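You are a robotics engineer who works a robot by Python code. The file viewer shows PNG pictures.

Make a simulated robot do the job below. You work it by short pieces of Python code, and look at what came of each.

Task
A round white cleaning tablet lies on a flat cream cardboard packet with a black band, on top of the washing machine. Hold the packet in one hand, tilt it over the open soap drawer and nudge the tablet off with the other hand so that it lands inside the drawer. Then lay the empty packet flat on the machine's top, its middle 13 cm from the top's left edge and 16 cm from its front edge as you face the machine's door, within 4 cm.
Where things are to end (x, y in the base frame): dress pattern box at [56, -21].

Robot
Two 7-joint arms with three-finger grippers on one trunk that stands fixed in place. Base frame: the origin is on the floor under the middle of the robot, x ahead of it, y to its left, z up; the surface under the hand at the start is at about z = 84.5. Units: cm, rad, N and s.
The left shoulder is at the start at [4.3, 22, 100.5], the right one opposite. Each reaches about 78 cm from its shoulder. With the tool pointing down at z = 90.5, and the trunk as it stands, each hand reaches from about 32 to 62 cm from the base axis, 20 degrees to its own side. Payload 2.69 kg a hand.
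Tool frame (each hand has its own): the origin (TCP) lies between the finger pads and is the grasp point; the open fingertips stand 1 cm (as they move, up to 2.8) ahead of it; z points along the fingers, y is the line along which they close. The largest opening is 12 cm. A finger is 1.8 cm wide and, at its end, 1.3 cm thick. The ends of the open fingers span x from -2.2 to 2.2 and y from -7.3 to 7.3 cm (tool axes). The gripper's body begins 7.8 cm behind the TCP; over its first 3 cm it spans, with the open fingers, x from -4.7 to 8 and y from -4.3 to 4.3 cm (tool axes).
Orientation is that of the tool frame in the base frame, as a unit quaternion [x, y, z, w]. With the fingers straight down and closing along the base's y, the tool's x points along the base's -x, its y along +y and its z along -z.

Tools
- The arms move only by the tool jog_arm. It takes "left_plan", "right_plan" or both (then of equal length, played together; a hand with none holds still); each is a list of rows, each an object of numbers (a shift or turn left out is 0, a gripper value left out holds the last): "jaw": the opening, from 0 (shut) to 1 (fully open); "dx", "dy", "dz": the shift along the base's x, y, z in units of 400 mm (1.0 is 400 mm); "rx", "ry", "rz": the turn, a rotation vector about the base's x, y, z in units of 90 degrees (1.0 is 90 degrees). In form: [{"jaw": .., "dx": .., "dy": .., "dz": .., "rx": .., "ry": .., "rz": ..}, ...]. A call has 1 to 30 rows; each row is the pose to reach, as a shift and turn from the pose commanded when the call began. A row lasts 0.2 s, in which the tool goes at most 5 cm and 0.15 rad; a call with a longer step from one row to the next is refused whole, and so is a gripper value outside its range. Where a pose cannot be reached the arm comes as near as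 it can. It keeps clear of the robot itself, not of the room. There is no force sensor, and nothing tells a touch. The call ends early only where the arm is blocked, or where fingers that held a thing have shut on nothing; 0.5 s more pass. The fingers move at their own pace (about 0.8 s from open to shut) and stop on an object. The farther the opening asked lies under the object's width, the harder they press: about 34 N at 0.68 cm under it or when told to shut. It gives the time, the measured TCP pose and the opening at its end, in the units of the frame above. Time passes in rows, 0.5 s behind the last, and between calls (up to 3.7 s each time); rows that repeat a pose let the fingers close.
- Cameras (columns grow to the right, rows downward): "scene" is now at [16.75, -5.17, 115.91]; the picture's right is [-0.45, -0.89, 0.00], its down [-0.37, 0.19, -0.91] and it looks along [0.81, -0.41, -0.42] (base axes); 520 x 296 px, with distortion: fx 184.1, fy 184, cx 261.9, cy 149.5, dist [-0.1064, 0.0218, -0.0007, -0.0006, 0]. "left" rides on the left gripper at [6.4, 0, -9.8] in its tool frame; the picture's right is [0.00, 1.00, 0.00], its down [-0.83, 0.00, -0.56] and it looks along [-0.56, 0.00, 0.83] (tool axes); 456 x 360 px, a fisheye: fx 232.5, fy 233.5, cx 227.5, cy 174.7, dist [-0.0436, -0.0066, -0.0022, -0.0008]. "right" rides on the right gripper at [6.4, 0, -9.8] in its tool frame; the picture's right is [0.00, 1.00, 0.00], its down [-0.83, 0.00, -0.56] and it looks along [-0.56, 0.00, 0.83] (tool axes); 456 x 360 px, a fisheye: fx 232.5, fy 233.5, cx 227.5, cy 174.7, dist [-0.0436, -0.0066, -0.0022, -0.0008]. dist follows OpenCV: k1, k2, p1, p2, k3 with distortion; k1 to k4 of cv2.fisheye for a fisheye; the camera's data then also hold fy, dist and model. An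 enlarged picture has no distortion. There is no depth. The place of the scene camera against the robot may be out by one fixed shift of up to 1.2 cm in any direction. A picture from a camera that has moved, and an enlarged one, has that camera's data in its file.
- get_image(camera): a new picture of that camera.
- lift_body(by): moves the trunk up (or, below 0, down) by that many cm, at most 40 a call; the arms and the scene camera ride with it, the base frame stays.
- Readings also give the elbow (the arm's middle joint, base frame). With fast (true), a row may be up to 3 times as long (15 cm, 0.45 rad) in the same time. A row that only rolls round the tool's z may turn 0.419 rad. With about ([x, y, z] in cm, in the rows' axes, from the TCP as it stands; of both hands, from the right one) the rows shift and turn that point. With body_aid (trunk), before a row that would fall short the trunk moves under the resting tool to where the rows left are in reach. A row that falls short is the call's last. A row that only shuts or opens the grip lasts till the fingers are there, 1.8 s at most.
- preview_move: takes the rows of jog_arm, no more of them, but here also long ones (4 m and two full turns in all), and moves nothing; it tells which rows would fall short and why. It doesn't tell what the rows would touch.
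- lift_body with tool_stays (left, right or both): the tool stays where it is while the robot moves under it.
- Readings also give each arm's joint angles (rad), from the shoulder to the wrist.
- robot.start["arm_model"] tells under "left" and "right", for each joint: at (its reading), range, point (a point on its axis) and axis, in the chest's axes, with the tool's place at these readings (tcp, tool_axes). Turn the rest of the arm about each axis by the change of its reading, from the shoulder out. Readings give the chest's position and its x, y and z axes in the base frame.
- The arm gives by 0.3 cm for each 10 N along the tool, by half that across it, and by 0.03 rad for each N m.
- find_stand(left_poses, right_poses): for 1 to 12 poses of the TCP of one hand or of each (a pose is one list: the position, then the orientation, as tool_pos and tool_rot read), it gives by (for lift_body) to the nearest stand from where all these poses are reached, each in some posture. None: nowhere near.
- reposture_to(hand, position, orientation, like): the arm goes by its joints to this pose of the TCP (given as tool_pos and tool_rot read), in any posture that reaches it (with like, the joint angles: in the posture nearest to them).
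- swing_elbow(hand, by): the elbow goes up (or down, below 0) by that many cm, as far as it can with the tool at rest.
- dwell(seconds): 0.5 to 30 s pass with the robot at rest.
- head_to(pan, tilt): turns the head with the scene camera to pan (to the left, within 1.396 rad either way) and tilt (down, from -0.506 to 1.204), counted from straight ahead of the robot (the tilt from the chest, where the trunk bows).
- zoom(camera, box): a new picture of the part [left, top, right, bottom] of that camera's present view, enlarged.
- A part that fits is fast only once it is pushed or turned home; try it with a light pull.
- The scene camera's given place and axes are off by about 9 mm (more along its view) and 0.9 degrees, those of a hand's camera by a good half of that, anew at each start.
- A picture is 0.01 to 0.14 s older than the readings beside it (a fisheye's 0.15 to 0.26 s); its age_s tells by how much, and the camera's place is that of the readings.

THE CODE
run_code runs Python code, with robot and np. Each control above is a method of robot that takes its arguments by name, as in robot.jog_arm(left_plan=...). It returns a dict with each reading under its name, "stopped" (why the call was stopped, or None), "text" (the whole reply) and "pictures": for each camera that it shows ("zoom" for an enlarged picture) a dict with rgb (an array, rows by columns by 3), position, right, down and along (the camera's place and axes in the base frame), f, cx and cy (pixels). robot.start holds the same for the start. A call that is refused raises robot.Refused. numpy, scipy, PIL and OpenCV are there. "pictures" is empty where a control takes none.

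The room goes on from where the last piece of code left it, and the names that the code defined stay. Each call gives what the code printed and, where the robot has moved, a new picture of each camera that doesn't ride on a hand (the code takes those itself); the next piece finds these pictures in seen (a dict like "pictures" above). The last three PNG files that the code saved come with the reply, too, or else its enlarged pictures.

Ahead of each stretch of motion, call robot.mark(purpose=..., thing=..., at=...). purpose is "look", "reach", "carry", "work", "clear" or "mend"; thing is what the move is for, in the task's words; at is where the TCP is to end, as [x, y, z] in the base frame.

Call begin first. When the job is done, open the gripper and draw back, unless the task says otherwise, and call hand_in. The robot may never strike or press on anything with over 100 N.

Request:
begin()

```text
The code runs in /workdir/runs/start0.
time_s: 0.0
left_tool_pos: [28.17, -0.61, 115.16]
left_tool_rot: [0.0, 1.0, 0.0, 0.0]
left_width: 12.01
left_joint angles: [2.96, 0.103, 1.567, 1.215, -0.625, -1.95, 1.307]
left_elbow: [20.22, 22.04, 125.06]
right_tool_pos: [39.89, -39.73, 102.84]
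right_tool_rot: [0.0, 1.0, 0.001, 0.001]
right_width: 12.0
right_joint angles: [2.96, -0.155, -0.958, 1.4, 0.548, -1.51, -0.88]
right_elbow: [21.3, -19.91, 124.17]
trunk travel left (down, up): [-37.3, 6.5]
chest position: [2.51, 0.02, 101.19]
chest axes: [[0.9241, 0.0, -0.3822], [0.0, 1.0, 0.0], [0.3822, 0.0, 0.9241]]
head pan, tilt: [-0.468, 0.431]
at 0 s; pictures: scene
```

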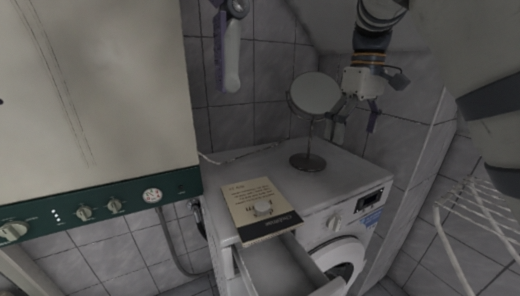

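```python
import json
from PIL import Image
print(robot.start.keys())
print(robot.start['text'])
print(robot.start['arm_model'])
p=robot.start['pictures']['scene']
print({k:v for k,v in p.items() if k!='rgb'})
z=robot.zoom(camera='scene',box=[180,120,420,296])
print({k:v for k,v in z['pictures']['zoom'].items() if k!='rgb'}, z['pictures']['zoom']['rgb'].shape)
Image.fromarray(z['pictures']['zoom']['rgb']).save('z.png')
for c in ['left','right']:
    r=robot.get_image(camera=c)
    q=r['pictures'][c]
    print({k:v for k,v in q.items() if k!='rgb'})
    Image.fromarray(q['rgb']).resize((912,720),Image.LANCZOS).save(c+'.png')
```

```text
dict_keys(['stopped', 'text', 'time_s', 'left_tool_pos', 'left_tool_rot', 'left_width', 'left_joint angles', 'left_elbow', 'right_tool_pos', 'right_tool_rot', 'right_width', 'right_joint angles', 'right_elbow', 'trunk travel left (down, up)', 'chest position', 'chest axes', 'head pan, tilt', 'pictures', 'arm_model'])
time_s: 0.0
left_tool_pos: [28.17, -0.61, 115.16]
left_tool_rot: [0.0, 1.0, 0.0, 0.0]
left_width: 12.01
left_joint angles: [2.96, 0.103, 1.567, 1.215, -0.625, -1.95, 1.307]
left_elbow: [20.22, 22.04, 125.06]
right_tool_pos: [39.89, -39.73, 102.84]
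right_tool_rot: [0.0, 1.0, 0.001, 0.001]
right_width: 12.0
right_joint angles: [2.96, -0.155, -0.958, 1.4, 0.548, -1.51, -0.88]
right_elbow: [21.3, -19.91, 124.17]
trunk travel left (down, up): [-37.3, 6.5]
chest position: [2.51, 0.02, 101.19]
chest axes: [[0.9241, 0.0, -0.3822], [0.0, 1.0, 0.0], [0.3822, 0.0, 0.9241]]
head pan, tilt: [-0.468, 0.431]
{'left': {'at': [2.96008, 0.10315, 1.56731, 1.2151, -0.62483, -1.94936, 1.30655], 'range': [[-1.15192, 2.96706], [-0.40143, 2.56563], [-2.56563, 2.56563], [0.03491, 2.51327], [-2.86234, 2.86234], [-2.00713, 2.00713], [-3.00197, 3.00197]], 'point': [[2.0, 15.42, 0.0], [2.0, 22.02, 0.0], [3.57, 22.92, 8.55], [7.29, 22.2, 28.77], [8.46, 15.74, 35.01], [9.98, -0.64, 42.97], [12.09, -0.65, 37.89]], 'axis': [[0.0, -1.0, 0.0], [-0.9836, 0.0, 0.1805], [-0.1796, -0.1029, -0.9783], [0.9835, 0.0034, -0.1809], [-0.0831, 0.8965, -0.4351], [-0.8917, -0.2619, -0.3692], [-0.3827, 0.0006, 0.9239]], 'slides': [False, False, False, False, False, False, False], 'tcp': [18.42, -0.66, 22.61], 'tool_axes': [[-0.9239, -0.0008, -0.3827], [-0.0005, 1.0, -0.0009], [0.3827, -0.0006, -0.9239]]}, 'right': {'at': [2.96008, -0.15603, -0.95784, 1.39923, 0.54821, -1.50919, -0.88052], 'range': [[-1.15192, 2.96706], [-0.40143, 2.56563], [-2.56563, 2.56563], [0.03491, 2.51327], [-2.86234, 2.86234], [-2.00713, 2.00713], [-3.00197, 3.00197]], 'point': [[2.0, -15.42, 0.0], [2.0, -22.02, 0.0], [3.56, -20.66, 8.49], [8.86, -19.78, 28.35], [14.33, -25.58, 32.66], [25.49, -39.64, 36.07], [27.6, -39.64, 31.0]], 'axis': [[0.0, -1.0, 0.0], [0.9836, 0.0, -0.1806], [0.1784, 0.1555, 0.9716], [0.7883, 0.5684, -0.2357], [0.6107, -0.7695, 0.1868], [-0.712, -0.6368, -0.2958], [0.3836, 0.0001, -0.9235]], 'slides': [False, False, False, False, False, False, False], 'tcp': [33.95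, -39.64, 15.72], 'tool_axes': [[-0.9235, -0.0001, -0.3836], [-0.0001, 1.0, 0.0001], [0.3836, 0.0001, -0.9235]]}}
{'position': array([ 16.75,  -5.17, 115.91]), 'right': array([-0.4509, -0.8926,  0.    ]), 'down': array([-0.3732,  0.1885, -0.9084]), 'along': array([ 0.8108, -0.4096, -0.4181]), 'f': 184.1, 'cx': 261.9, 'cy': 149.5, 'fy': 184.0, 'dist': array([-0.1064,  0.0218, -0.0007, -0.0006,  0.    ]), 'model': 'radial', 'age_s': 0.045}
{'position': array([ 16.75,  -5.17, 115.91]), 'right': array([-0.4509, -0.8926,  0.    ]), 'down': array([-0.3732,  0.1885, -0.9084]), 'along': array([ 0.8108, -0.4096, -0.4181]), 'f': 272.8, 'cx': 192.4, 'cy': 47.2, 'age_s': 0.045} (295, 520, 3)
{'position': array([ 21.76,  -0.74, 125.01]), 'right': array([ 3.6e-03,  1.0e+00, -8.0e-04]), 'down': array([ 0.831 , -0.0025,  0.5564]), 'along': array([ 0.5563, -0.0026, -0.831 ]), 'f': 232.5, 'cx': 227.5, 'cy': 174.7, 'fy': 233.5, 'dist': array([-0.0436, -0.0066, -0.0022, -0.0008]), 'model': 'fisheye', 'age_s': 0.241}
{'position': array([ 33.42, -39.62, 112.51]), 'right': array([-3.8e-03,  1.0e+00, -2.0e-04]), 'down': array([0.8308, 0.0032, 0.5564]), 'along': array([ 0.5564,  0.0019, -0.8309]), 'f': 232.5, 'cx': 227.5, 'cy': 174.7, 'fy': 233.5, 'dist': array([-0.0436, -0.0066, -0.0022, -0.0008]), 'model': 'fisheye', 'age_s': 0.243}
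at 0 s; pictures: z.png, left.png, right.png
```

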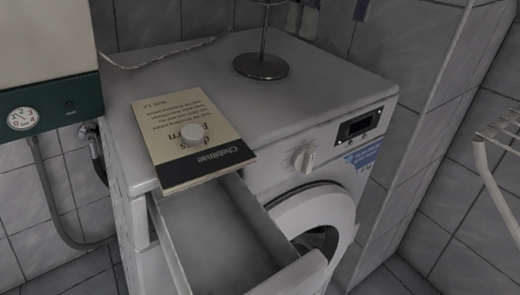

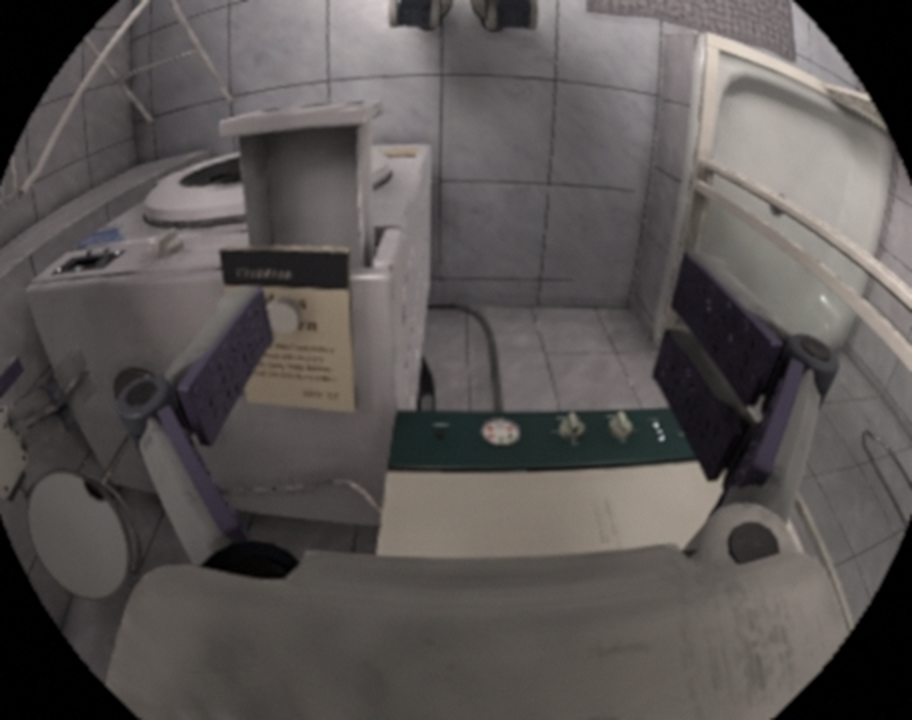

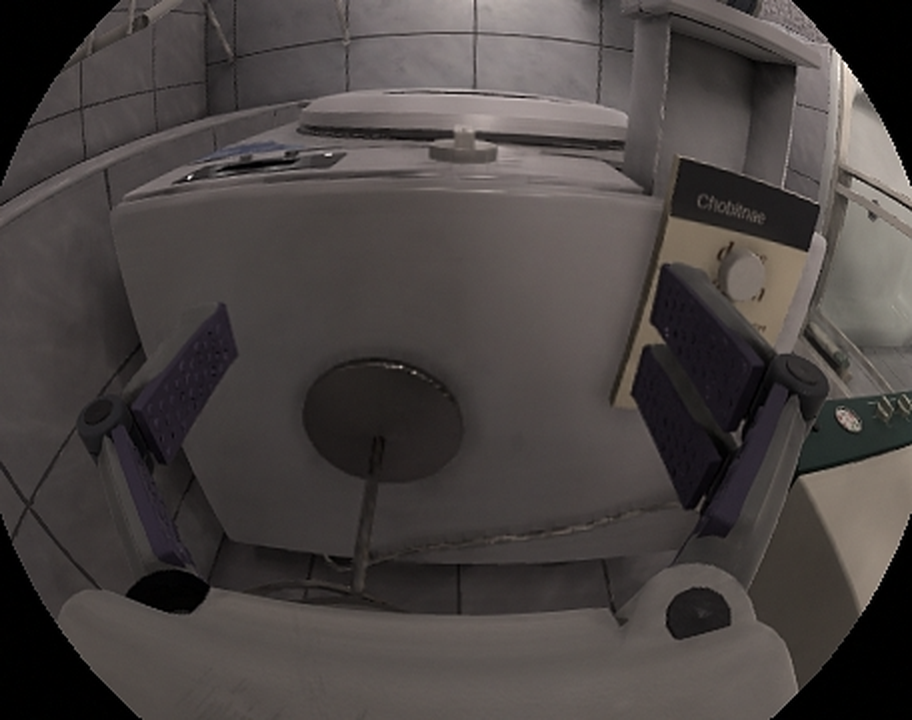

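```python
import cv2
from scipy.spatial.transform import Rotation as R
def ray(p,u,v):
    fy=p.get('fy',p['f'])
    K=np.array([[p['f'],0,p['cx']],[0,fy,p['cy']],[0,0,1.]])
    pt=np.array([[[u,v]]],float)
    if p.get('model')=='fisheye': x,y=cv2.fisheye.undistortPoints(pt,K,np.array(p['dist'],float))[0,0]
    elif 'dist' in p and p['dist'] is not None: x,y=cv2.undistortPointsIter(pt,K,np.array(p['dist'],float),None,None,(3,100,1e-9))[0,0]
    else: x,y=(u-p['cx'])/p['f'],(v-p['cy'])/fy
    d=x*np.array(p['right'])+y*np.array(p['down'])+np.array(p['along'])
    return np.array(p['position'],float),d/np.linalg.norm(d)
def onz(p,u,v,z):
    o,d=ray(p,u,v); return o+d*(z-o[2])/d[2]
def proj(p,X):
    X=np.atleast_2d(np.array(X,float))-p['position']
    c=np.stack([X@p['right'],X@p['down'],X@p['along']],1)
    fy=p.get('fy',p['f'])
    K=np.array([[p['f'],0,p['cx']],[0,fy,p['cy']],[0,0,1.]])
    if p.get('model')=='fisheye': return cv2.fisheye.projectPoints(c[None],np.zeros(3),np.zeros(3),K,np.array(p['dist'],float))[0][0]
    d=np.array(p['dist'],float) if p.get('dist') is not None else np.zeros(5)
    return cv2.projectPoints(c,np.zeros(3),np.zeros(3),K,d)[0][:,0]
def tri(*obs):
    A=np.zeros((3,3));b=np.zeros(3);rs=[]
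    for p,u,v in obs:
        o,d=ray(p,u,v);M=np.eye(3)-np.outer(d,d);A+=M;b+=M@o;rs.append((o,M))
    X=np.linalg.solve(A,b)
    return X.round(2),[round(float(np.linalg.norm(M@(X-o))),2) for o,M in rs]
def zm(cam,box,name,s=2):
    q=robot.zoom(camera=cam,box=box)['pictures']['zoom']
    im=Image.fromarray(q['rgb']); im.resize((im.width*s,im.height*s),Image.LANCZOS).save(name+'.png')
    print(name,q['rgb'].shape)
    return q
S0=robot.start['pictures']['scene']
L0=robot.get_image(camera='left')['pictures']['left']
R0=robot.get_image(camera='right')['pictures']['right']
zs=zm('scene',[200,165,340,255],'a')
zl=zm('left',[95,105,215,215],'b')
zr=zm('right',[295,65,440,215],'c')
```

```text
a (295, 520, 3)
b (456, 456, 3)
c (456, 456, 3)
at 0 s; pictures: a.png, b.png, c.png
```

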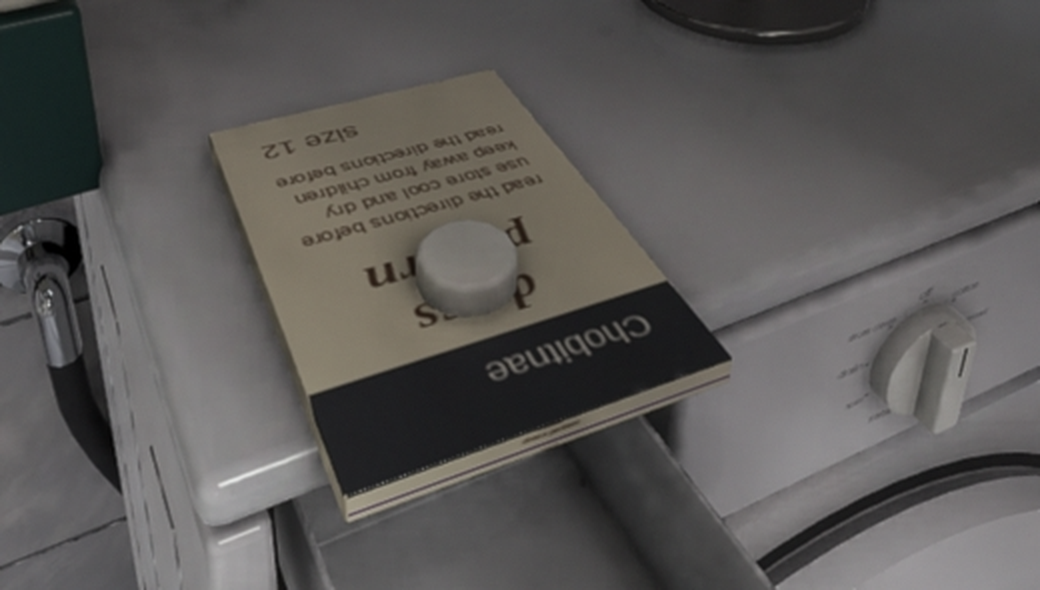

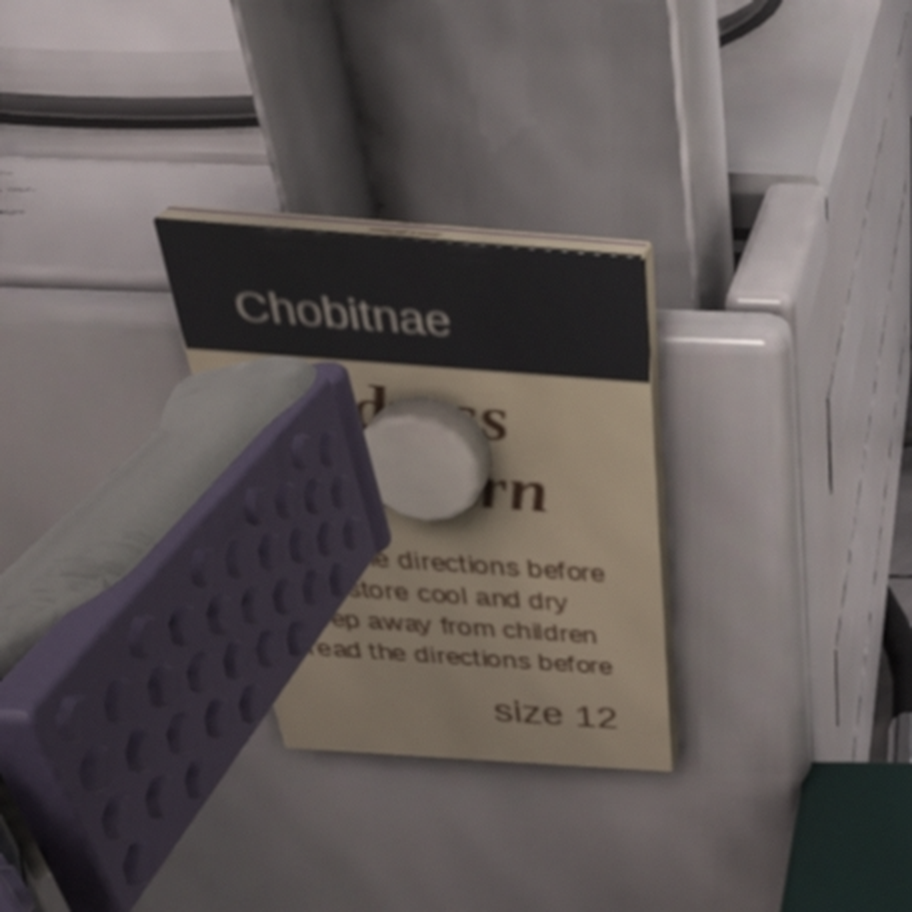

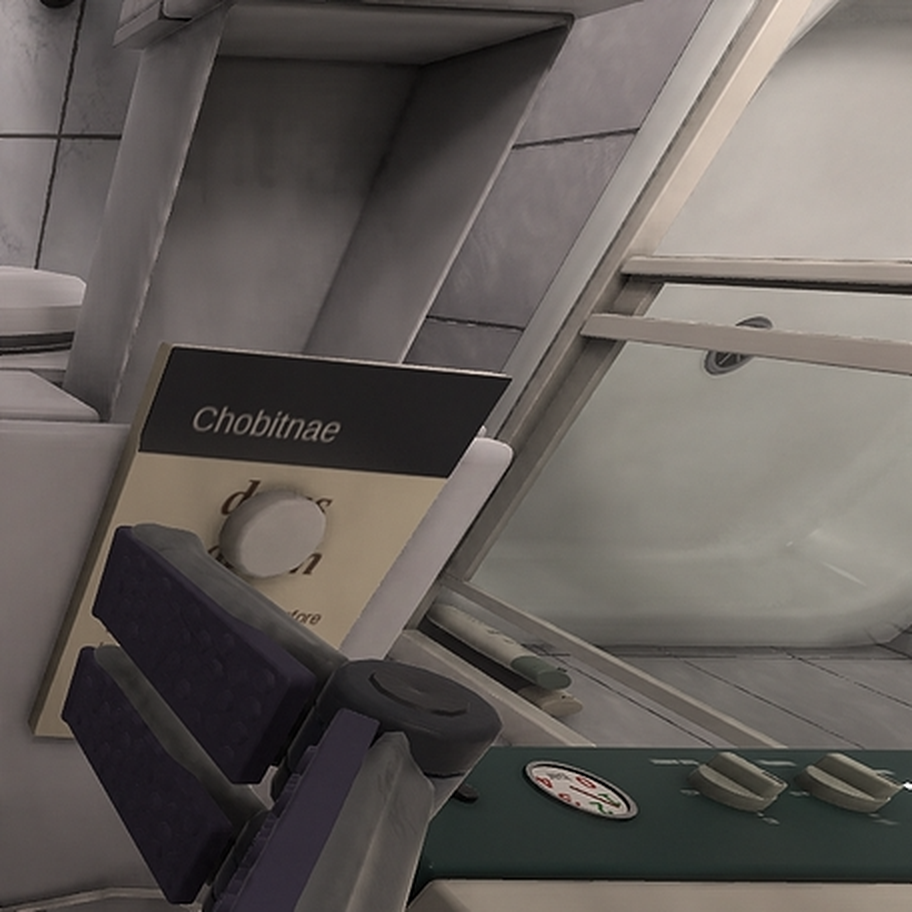

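```python
def o(p,u,v,s=2): return (p,(u+0.5)/s-0.5,(v+0.5)/s-0.5)
pts={
'FL':[o(zs,343,495),o(zl,646,257),o(zr,511,378)],
'FR':[o(zs,732,360),o(zl,155,218),o(zr,171,347)],
'BL':[o(zs,209,134),o(zl,672,771)],
'BR':[o(zs,494,70),o(zl,286,746),o(zr,36,736)],
'bandL':[o(zs,309,395),o(zl,649,382),o(zr,447,477)],
'bandR':[o(zs,667,281),o(zl,187,348),o(zr,138,451)],
'tab':[o(zs,467,254),o(zl,424,465),o(zr,280,537)],
'FLb':[o(zs,348,521),o(zl,653,242)],
'FRb':[o(zs,728,385),o(zl,168,207),o(zr,162,344)],
}
for k,v in pts.items():
    print(k,tri(*v), tri(*v[1:]) if len(v)>2 else '', [onz(*a,85.7).round(1) for a in v])
zs2=zm('scene',[200,206,360,296],'a')
zl2=zm('left',[95,35,215,155],'b')
zr2=zm('right',[295,0,440,145],'c')
```

```text
FL (array([ 38.06, -11.55,  85.87]), [1.1, 1.13, 0.23]) (array([ 37.97, -10.86,  84.77]), [0.26, 0.26]) [array([ 39.3, -12.4,  85.7]), array([ 37.3, -10.6,  85.7]), array([ 38.1, -11.7,  85.7])]
FR (array([ 37.02, -25.29,  85.63]), [1.04, 1.08, 0.25]) (array([ 36.9 , -25.03,  84.4 ]), [0.28, 0.28]) [array([ 38.1, -26.1,  85.7]), array([ 36.1, -24.3,  85.7]), array([ 37. , -25.6,  85.7])]
BL (array([ 54.18, -12.09,  88.81]), [0.63, 0.63])  [array([ 58.8, -13.6,  85.7]), array([ 56.7, -12.3,  85.7])]
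BR (array([ 56.62, -26.72,  85.71]), [0.65, 0.93, 0.31]) (array([ 56.88, -26.61,  84.98]), [0.56, 0.56]) [array([ 57.6, -27.4,  85.7]), array([ 55.5, -25.9,  85.7]), array([ 57. , -26.8,  85.7])]
bandL (array([ 41.98, -11.92,  85.92]), [1.01, 1.07, 0.2]) (array([ 42.01, -11.3 ,  84.89]), [0.31, 0.31]) [array([ 43.2, -12.8,  85.7]), array([ 41.3, -11.1,  85.7]), array([ 42.1, -12. ,  85.7])]
bandR (array([ 40.97, -25.5 ,  85.77]), [0.97, 1.02, 0.23]) (array([ 40.97, -25.28,  84.64]), [0.33, 0.33]) [array([ 42.2, -26.4,  85.7]), array([ 40.1, -24.6,  85.7]), array([ 41. , -25.7,  85.7])]
tab (array([ 44.28, -18.85,  87.02]), [1.02, 1.09, 0.22]) (array([ 44.39, -18.41,  85.94]), [0.37, 0.37]) [array([ 46.8, -20.4,  85.7]), array([ 44.1, -18.5,  85.7]), array([ 44.9, -18. ,  85.7])]
FLb (array([ 35.6 , -10.45,  89.32]), [0.92, 0.92])  [array([ 38.4, -12.2,  85.7]), array([ 36.9, -10.4,  85.7])]
FRb (array([ 37.  , -25.25,  84.69]), [0.93, 0.99, 0.22]) (array([ 36.88, -25.02,  83.59]), [0.3, 0.3]) [array([ 37.3, -25.3,  85.7]), array([ 35.8, -23.8,  85.7]), array([ 36.9, -26. ,  85.7])]
a (295, 520, 3)
b (456, 456, 3)
c (456, 456, 3)
at 0 s; pictures: a.png, b.png, c.png
```

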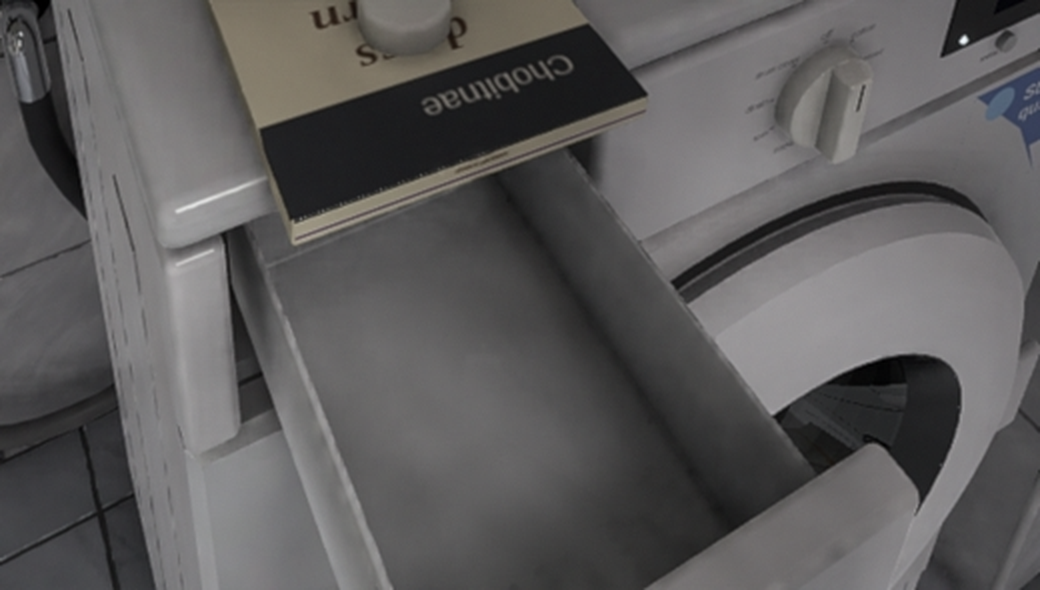

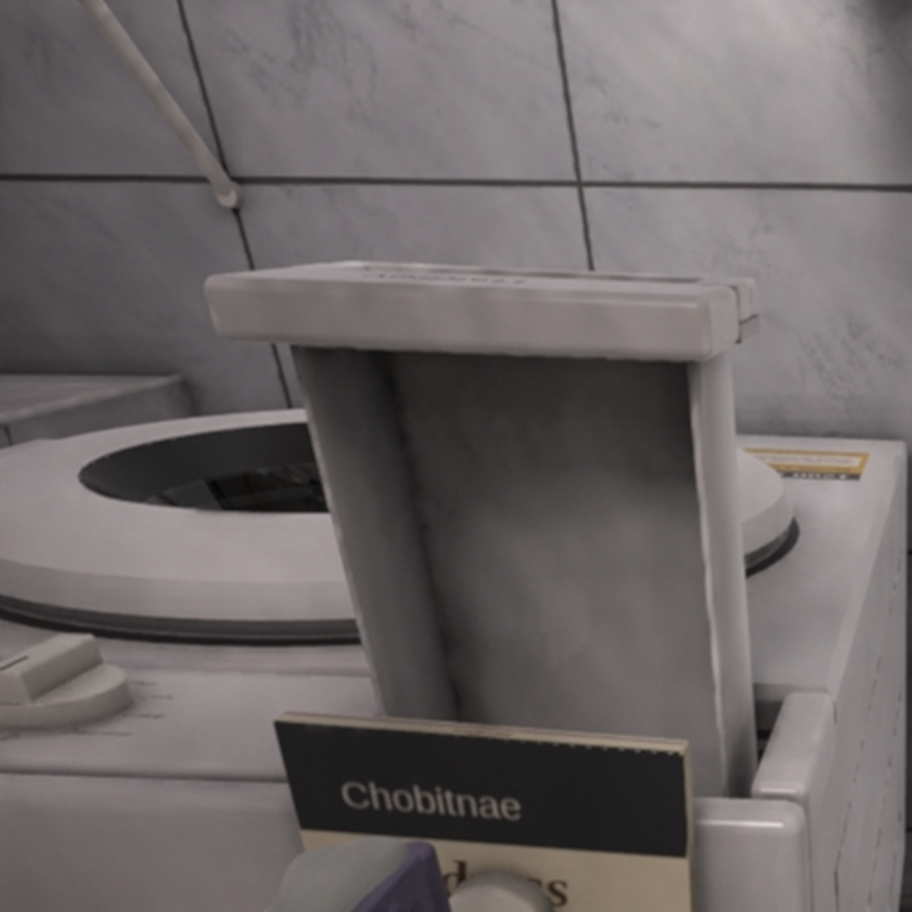

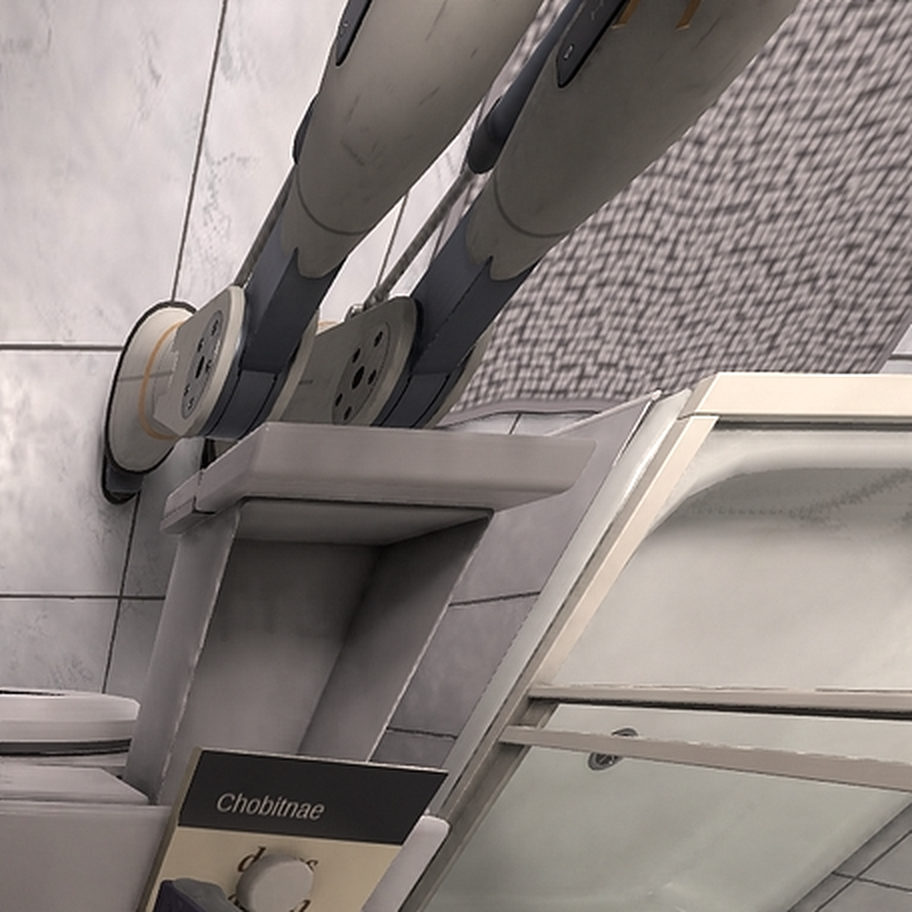

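```python
zg=zm('scene',[280,30,460,150],'a')
zf=zm('scene',[170,0,300,100],'b')
zall=zm('scene',[0,0,520,296],'c')
```

```text
a (295, 520, 3)
b (295, 520, 3)
c (295, 520, 3)
at 0 s; pictures: a.png, b.png, c.png
```

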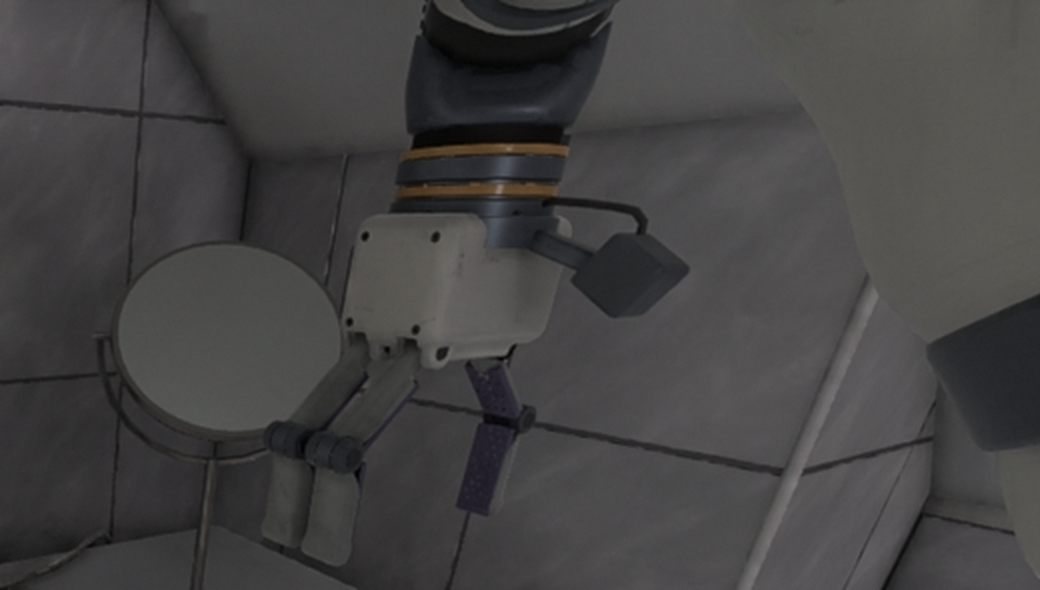

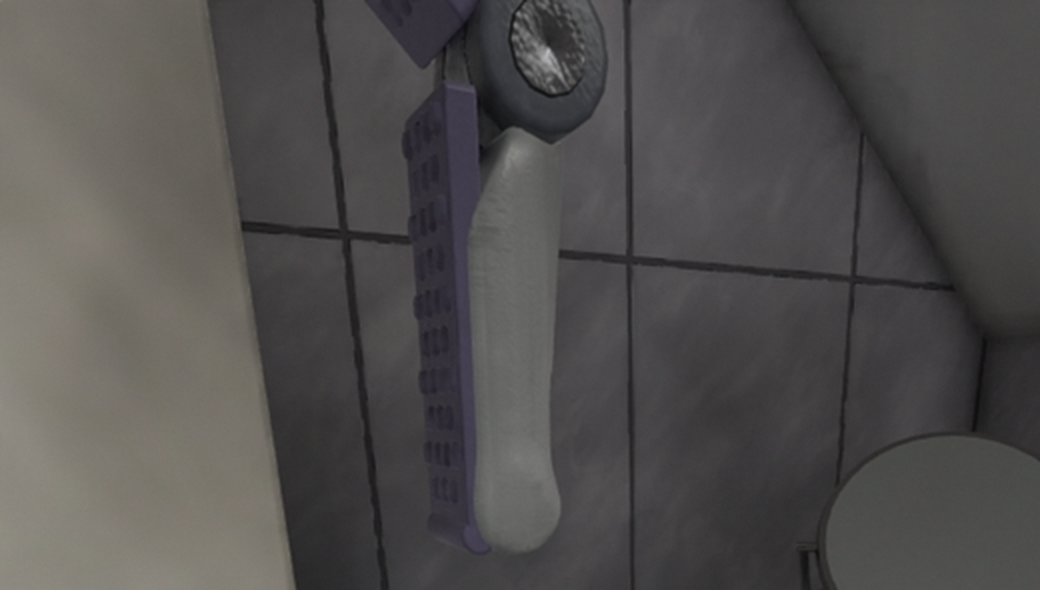

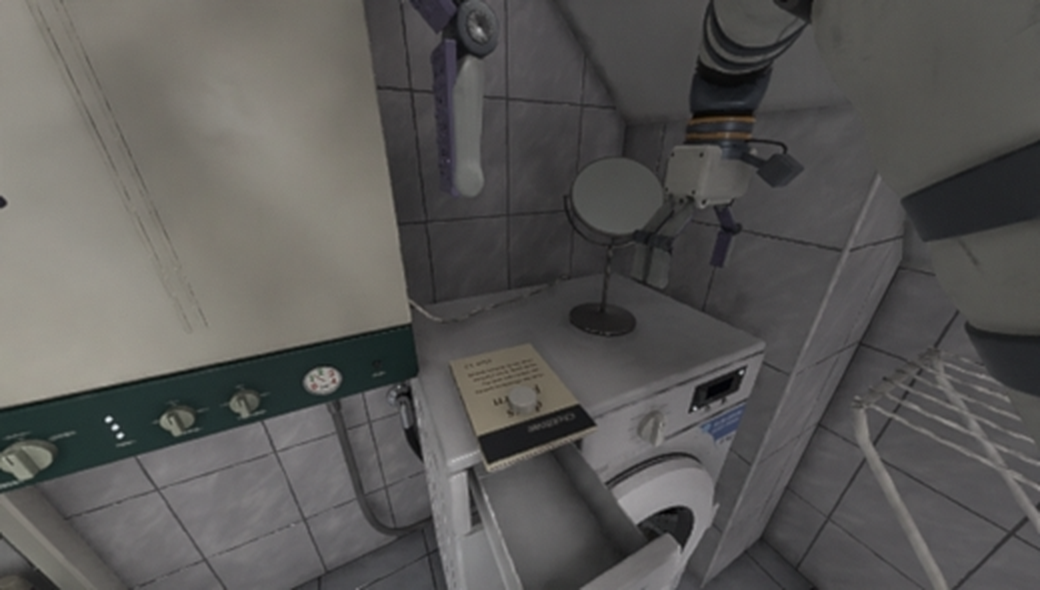

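```python
zs3=zm('scene',[60,150,220,240],'a')
zl3=zm('left',[180,170,330,290],'b')
zr3=zm('right',[390,170,456,260],'c')
```

```text
a (295, 520, 3)
b (456, 456, 3)
c (456, 456, 3)
at 0 s; pictures: a.png, b.png, c.png
```

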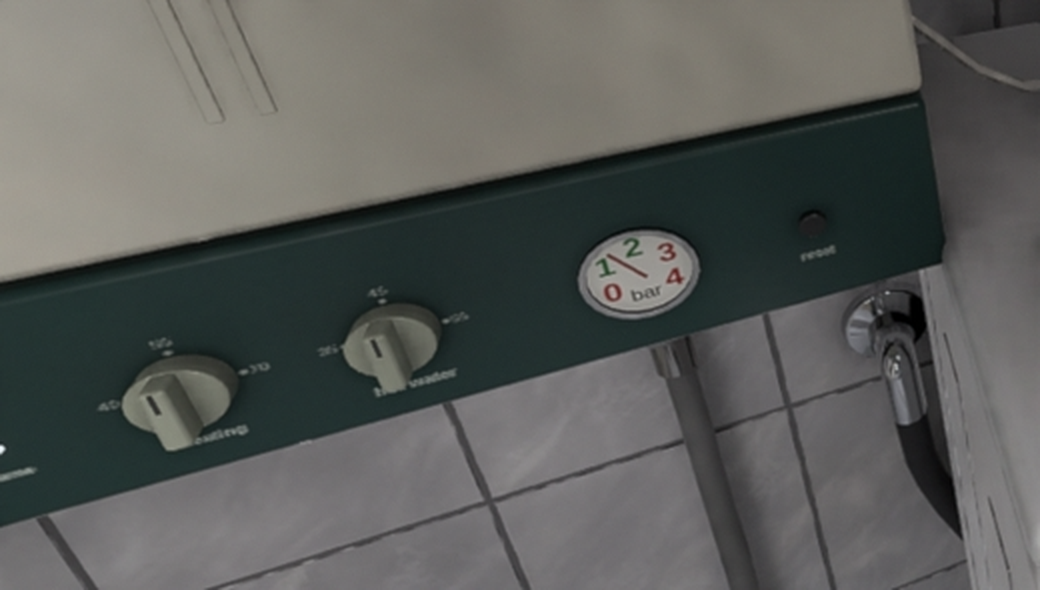

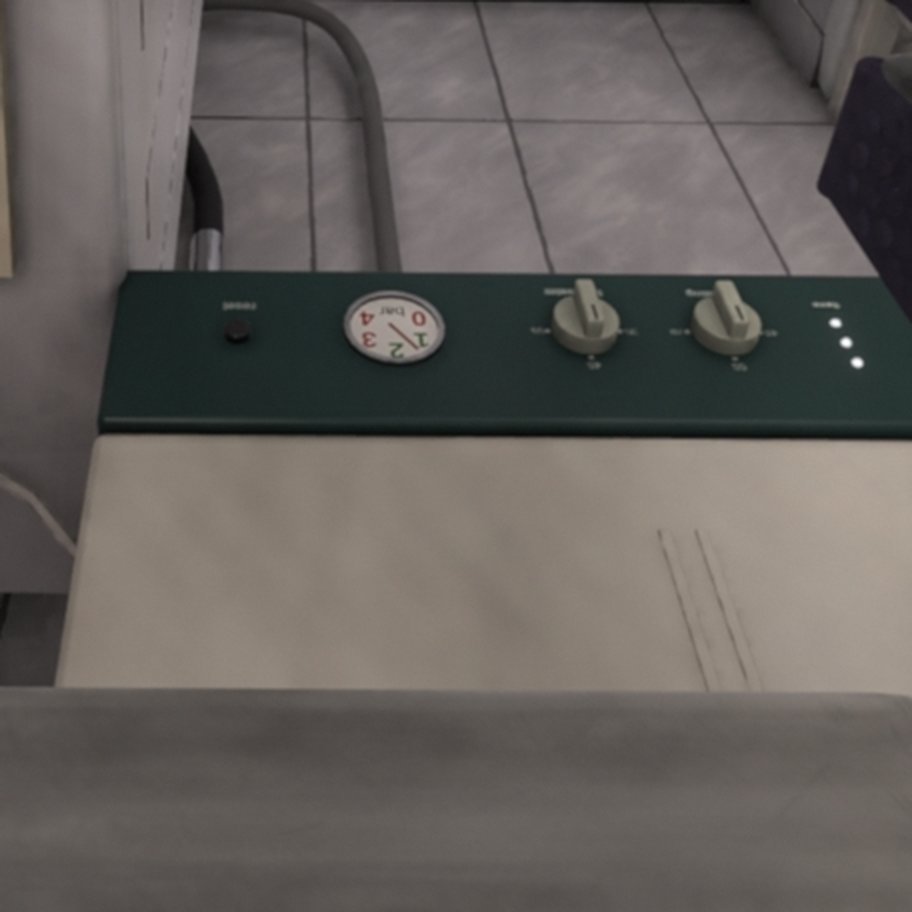

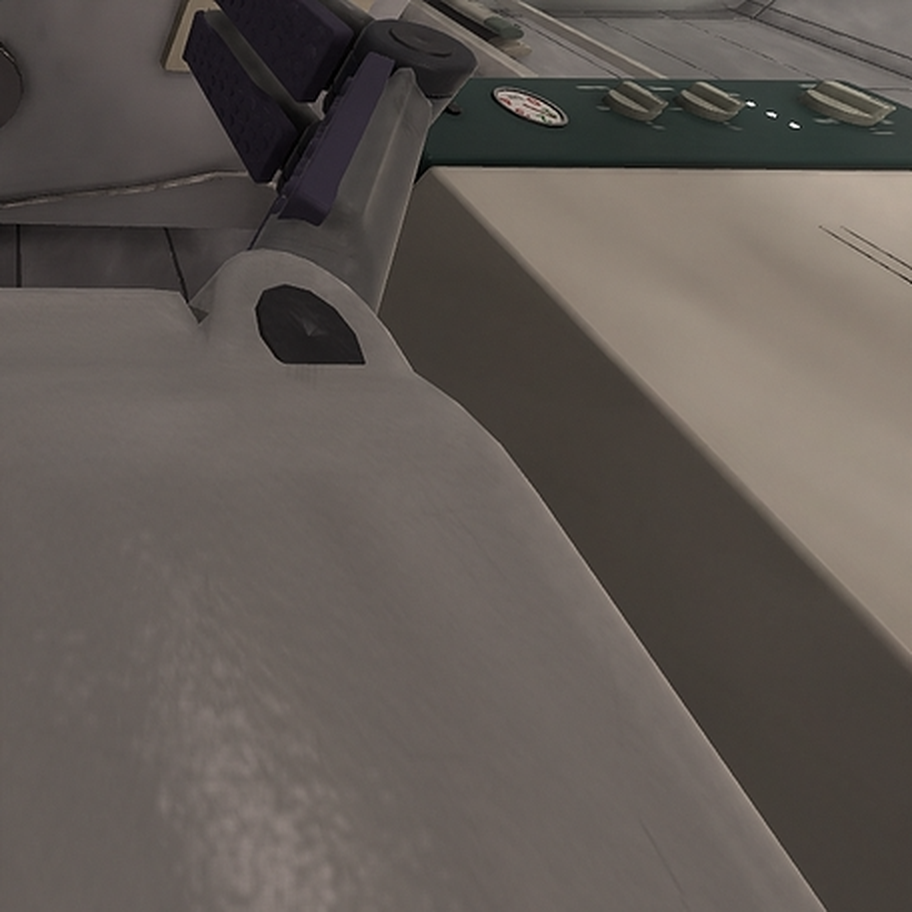

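```python
zs4=zm('scene',[270,140,420,240],'a')
zl4=zm('left',[0,90,110,210],'b')
zr4=zm('right',[45,20,265,240],'c')
```

```text
a (295, 520, 3)
b (456, 456, 3)
c (456, 456, 3)
at 0 s; pictures: a.png, b.png, c.png
```

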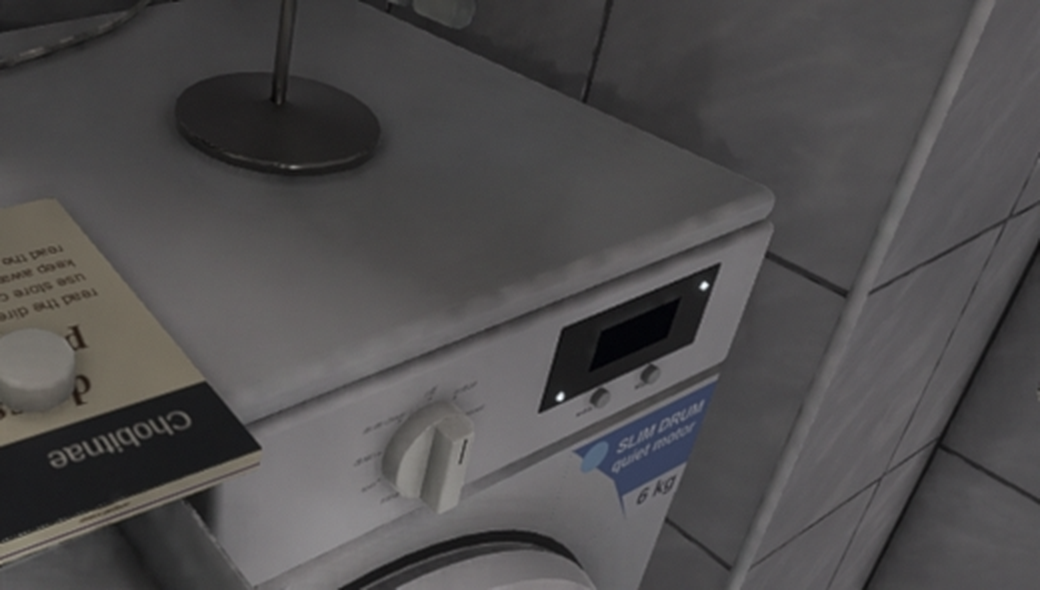

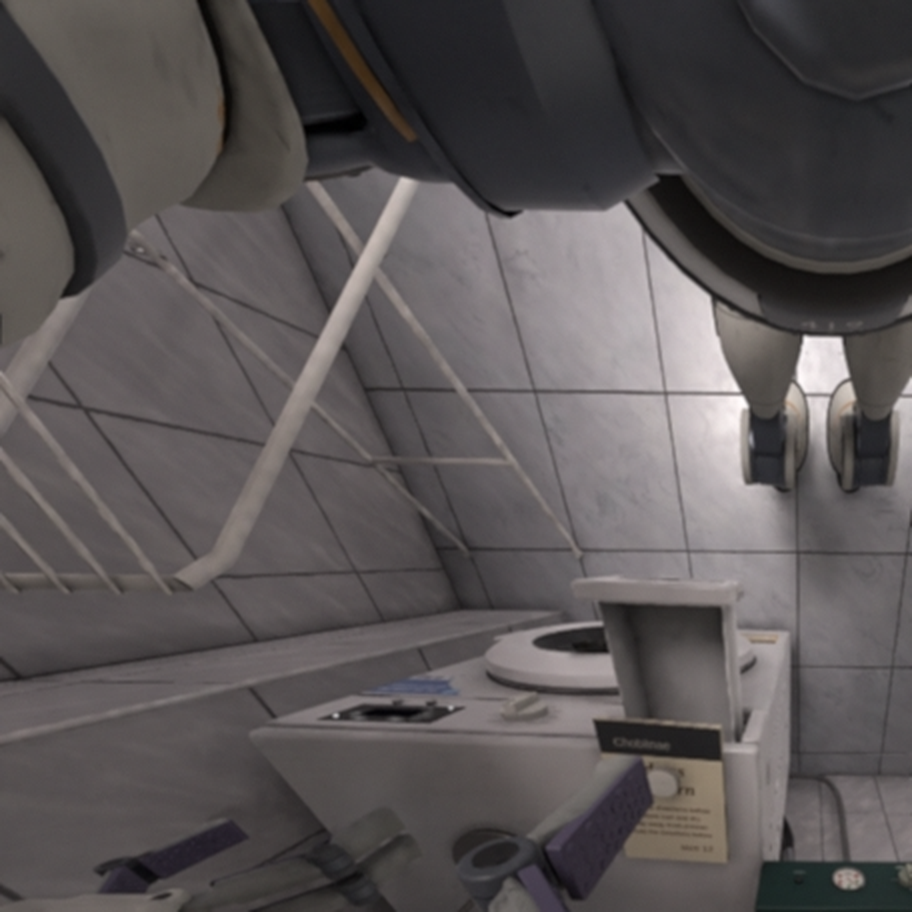

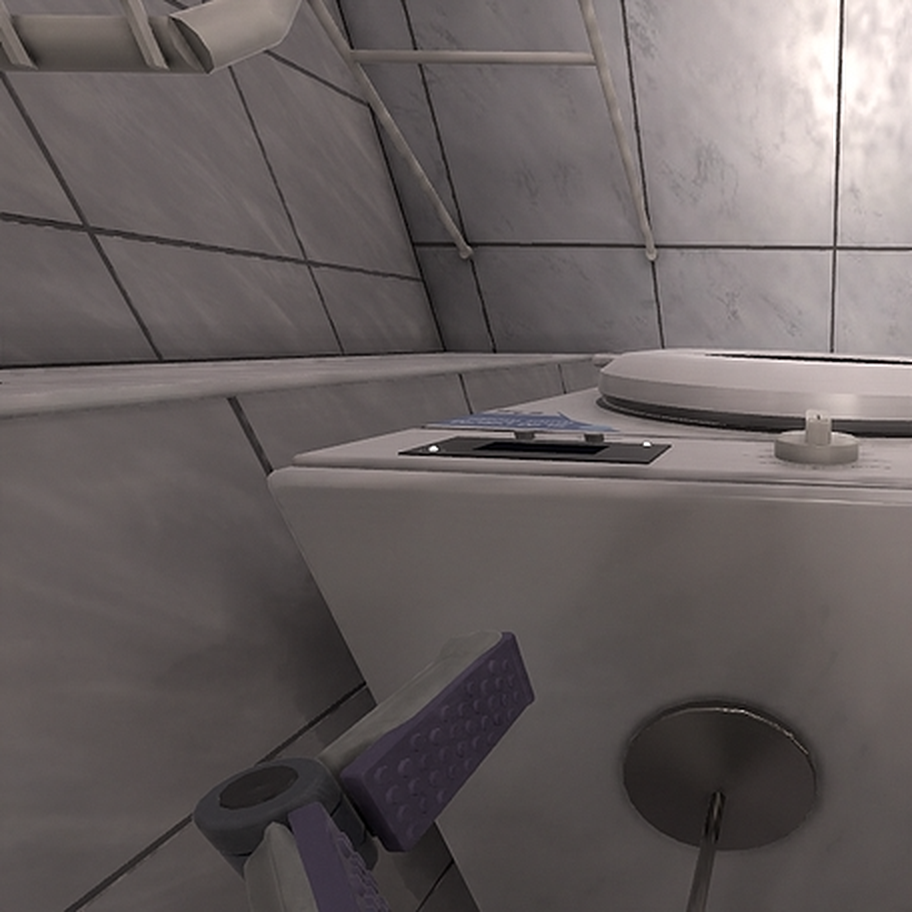

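```python
from scipy.optimize import least_squares
for q in [S0,zs,zs2,zs3,zs4,zg,zf,zall]: q['cam']='scene'
for q in [L0,zl,zl2,zl3,zl4]: q['cam']='left'
for q in [R0,zr,zr2,zr3,zr4]: q['cam']='right'
base={'scene':S0,'left':L0,'right':R0}
def axes(p): return np.stack([p['right'],p['down'],p['along']],1)
for q in [S0,zs,zs2,zs3,zs4,zg,zf,zall,L0,zl,zl2,zl3,zl4,R0,zr,zr2,zr3,zr4]:
    q['A']=axes(base[q['cam']])
print(zl['along'],L0['along'],zl['f'],zl['cx'])
pts.update({
'dial':[o(zs3,639,273),o(zl3,394,327),o(zr3,530,107),o(zr,580,790)],
'reset':[o(zs3,812,225),o(zl3,237,331)],
'scr1':[o(zs3,206,123),o(zl3,698,530),o(zr3,843,227)],
'scr2':[o(zs3,260,114),o(zl3,659,530),o(zr3,820,226)],
'led1':[o(zl3,835,323),o(zr3,751,104)],
'led3':[o(zl3,857,363),o(zr3,795,126)],
'bcorner':[o(zs3,921,89),o(zl3,97,435),o(zr3,430,168)],
'wt1':[o(zs3,490,501),o(zl3,510,121)],
'wt2':[o(zs3,788,405),o(zl3,308,119)],
'dl1':[o(zs4,560,397),o(zr4,647,444),o(zl4,453,708)],
'dl2':[o(zs4,704,286),o(zr4,434,449),o(zl4,335,716)],
'stem':[o(zs4,278,101),o(zr4,717,797)],
'foot1':[o(zl4,579,553),o(zr4,652,256),o(zl2,229,197)],
'foot2':[o(zl4,467,553),o(zr4,466,254)],
'fl1':[o(zl2,580,183),o(zl4,687,551),o(zr4,836,246)],
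'rack':[o(zl4,197,588),o(zr4,211,72),o(zall,853,405)],
'rtipA':[o(zg,488,517),o(zr4,513,633)],
'rtipB':[o(zg,457,508),o(zr4,535,698)],
'ltipA':[o(zf,472,553),o(zl,345,367)],
'ltipB':[o(zf,429,531),o(zl,390,543)],
'dpR':[o(zs2,876,443),o(zl2,215,337),o(zr2,247,478)],
'dwL':[o(zl2,688,362),o(zr2,492,511)],
})
del pts['FLb']; del pts['dwL']; del pts['dpR']
rt=np.array(robot.start['right_tool_pos']); lt=np.array(robot.start['left_tool_pos'])
known={'rtipA':(rt+[-.9,-6,-1],.15),'rtipB':(rt+[.9,-6,-1],.15),'ltipA':(lt+[-.9,-6,-1],.15),'ltipB':(lt+[.9,-6,-1],.15)}
cams=['scene','left','right']
def corr(p,e):
    q=dict(p);A=p['A'];e=e[cams.index(p['cam'])]
    Rw=R.from_rotvec(A@e[3:]).as_matrix()
    q['position']=p['position']+A@e[:3]
    for k in ['right','down','along']: q[k]=Rw@p[k]
    return q
def BA(pts,known,extra=None,verbose=True):
    names=list(pts); X0=np.array([tri(*pts[k])[0] if k not in known else known[k][0] for k in names])
    obs=[(i,cams.index(a[0]['cam']),a[0]['A'],*ray(*a),max(0.6/a[0]['f'],0.0012)) for i,k in enumerate(names) for a in pts[k]]
    def res(x):
        e=x[:18].reshape(3,6);X=x[18:].reshape(-1,3);r=[]
        for i,c,A,oo,d,s in obs:
            v=X[i]-(oo+A@e[c,:3]); v/=np.linalg.norm(v)
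            w=A@e[c,3:]; dd=d+np.cross(w,d)+0.5*np.cross(w,np.cross(w,d))
            r+=list((v-dd)/s)
        r+=list(e[0]/[.5,.5,.8,.01,.01,.01])+list(e[1]/[.3,.3,.45,.006,.006,.006])+list(e[2]/[.3,.3,.45,.006,.006,.006])
        P=dict(zip(names,X))
        for k,(v,s) in known.items(): r+=list((P[k]-v)/s)
        if extra: r+=extra(P)
        return np.array(r)
    s=least_squares(res,np.r_[np.zeros(18),X0.ravel()],loss='soft_l1')
    e=s.x[:18].reshape(3,6);P=dict(zip(names,s.x[18:].reshape(-1,3)))
    if verbose:
        print(e.round(4),s.cost)
        rr=np.linalg.norm(s.fun[:3*len(obs)].reshape(-1,3),axis=1)
        for i,k in enumerate(names): print(k,P[k].round(2),[round(float(rr[j]),1) for j,ob in enumerate(obs) if ob[0]==i])
    return e,P
def extra(P):
    zz=np.array([P[k][2] for k in ['FL','FR','BL','BR','bandL','bandR']])
    return list((zz-zz.mean())/.05)+[P['fl1'][2]/.3,(P['foot1'][2]-1)/.7,(P['foot2'][2]-1)/.7,(P['FRb'][2]-84.5)/.4]+list((P['FRb']-P['FR'])[:2]/.05)
E,P=BA(pts,known,extra)
```

```text
[ 0.5563 -0.0026 -0.831 ] [ 0.5563 -0.0026 -0.831 ] 725.6 495.1
[[-1.0991  1.1009 -1.8171  0.0075  0.0136 -0.0027]
 [-0.285   0.2532 -0.5806 -0.0041  0.0054 -0.0108]
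 [ 0.4658  0.0052  0.0462  0.0068 -0.0029 -0.0021]] 51.32736081465776
FL [ 37.96 -11.09  85.4 ] [1.3, 1.3, 0.9]
FR [ 36.86 -25.06  85.37] [0.4, 0.1, 1.1]
BL [ 57.86 -12.58  85.4 ] [0.7, 0.5]
BR [ 56.77 -26.5   85.42] [1.4, 0.6, 1.4]
bandL [ 41.97 -11.48  85.42] [0.8, 0.5, 0.4]
bandR [ 40.91 -25.3   85.43] [0.3, 0.6, 0.5]
tab [ 44.28 -18.55  86.67] [1.6, 1.7, 0.7]
FRb [ 36.86 -25.05  84.33] [2.1, 2.2, 0.9]
dial [59.31  4.53 86.94] [0.3, 0.2, 0.4, 0.3]
reset [59.63 -2.44 86.93] [0.3, 0.3]
scr1 [60.01 15.43 96.97] [2.1, 1.8, 0.3]
scr2 [60.03 13.98 96.95] [2.5, 2.1, 0.2]
led1 [59.55 24.58 86.22] [0.1, 0.2]
led3 [59.56 24.59 88.67] [0.1, 0.2]
bcorner [60.13 -8.08 92.47] [0.6, 0.4, 0.5]
wt1 [47.91  8.27 87.27] [0.6, 0.6]
wt2 [47.83 -0.52 87.36] [2.5, 16.9]
dl1 [ 39.03 -49.32  75.79] [0.2, 0.4, 0.7]
dl2 [ 38.71 -60.29  79.87] [0.2, 0.1, 0.8]
stem [ 59.79 -45.3   85.84] [0.0, 0.1]
foot1 [ 22.17 -64.76   0.95] [1.2, 0.1, 0.3]
foot2 [ 22.03 -95.05   0.99] [0.2, 0.1]
fl1 [ 20.92 -34.86   0.05] [0.3, 0.7, 0.8]
rack [ 25.   -62.04  82.54] [1.1, 0.2, 1.6]
rtipA [ 38.96 -45.75 101.81] [0.2, 0.0]
rtipB [ 40.74 -45.75 101.78] [0.2, 0.1]
ltipA [ 27.32  -6.65 114.15] [0.5, 0.5]
ltipB [ 29.09  -6.6  114.25] [0.6, 0.6]
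at 0 s; pictures: none, as the robot has not moved
```

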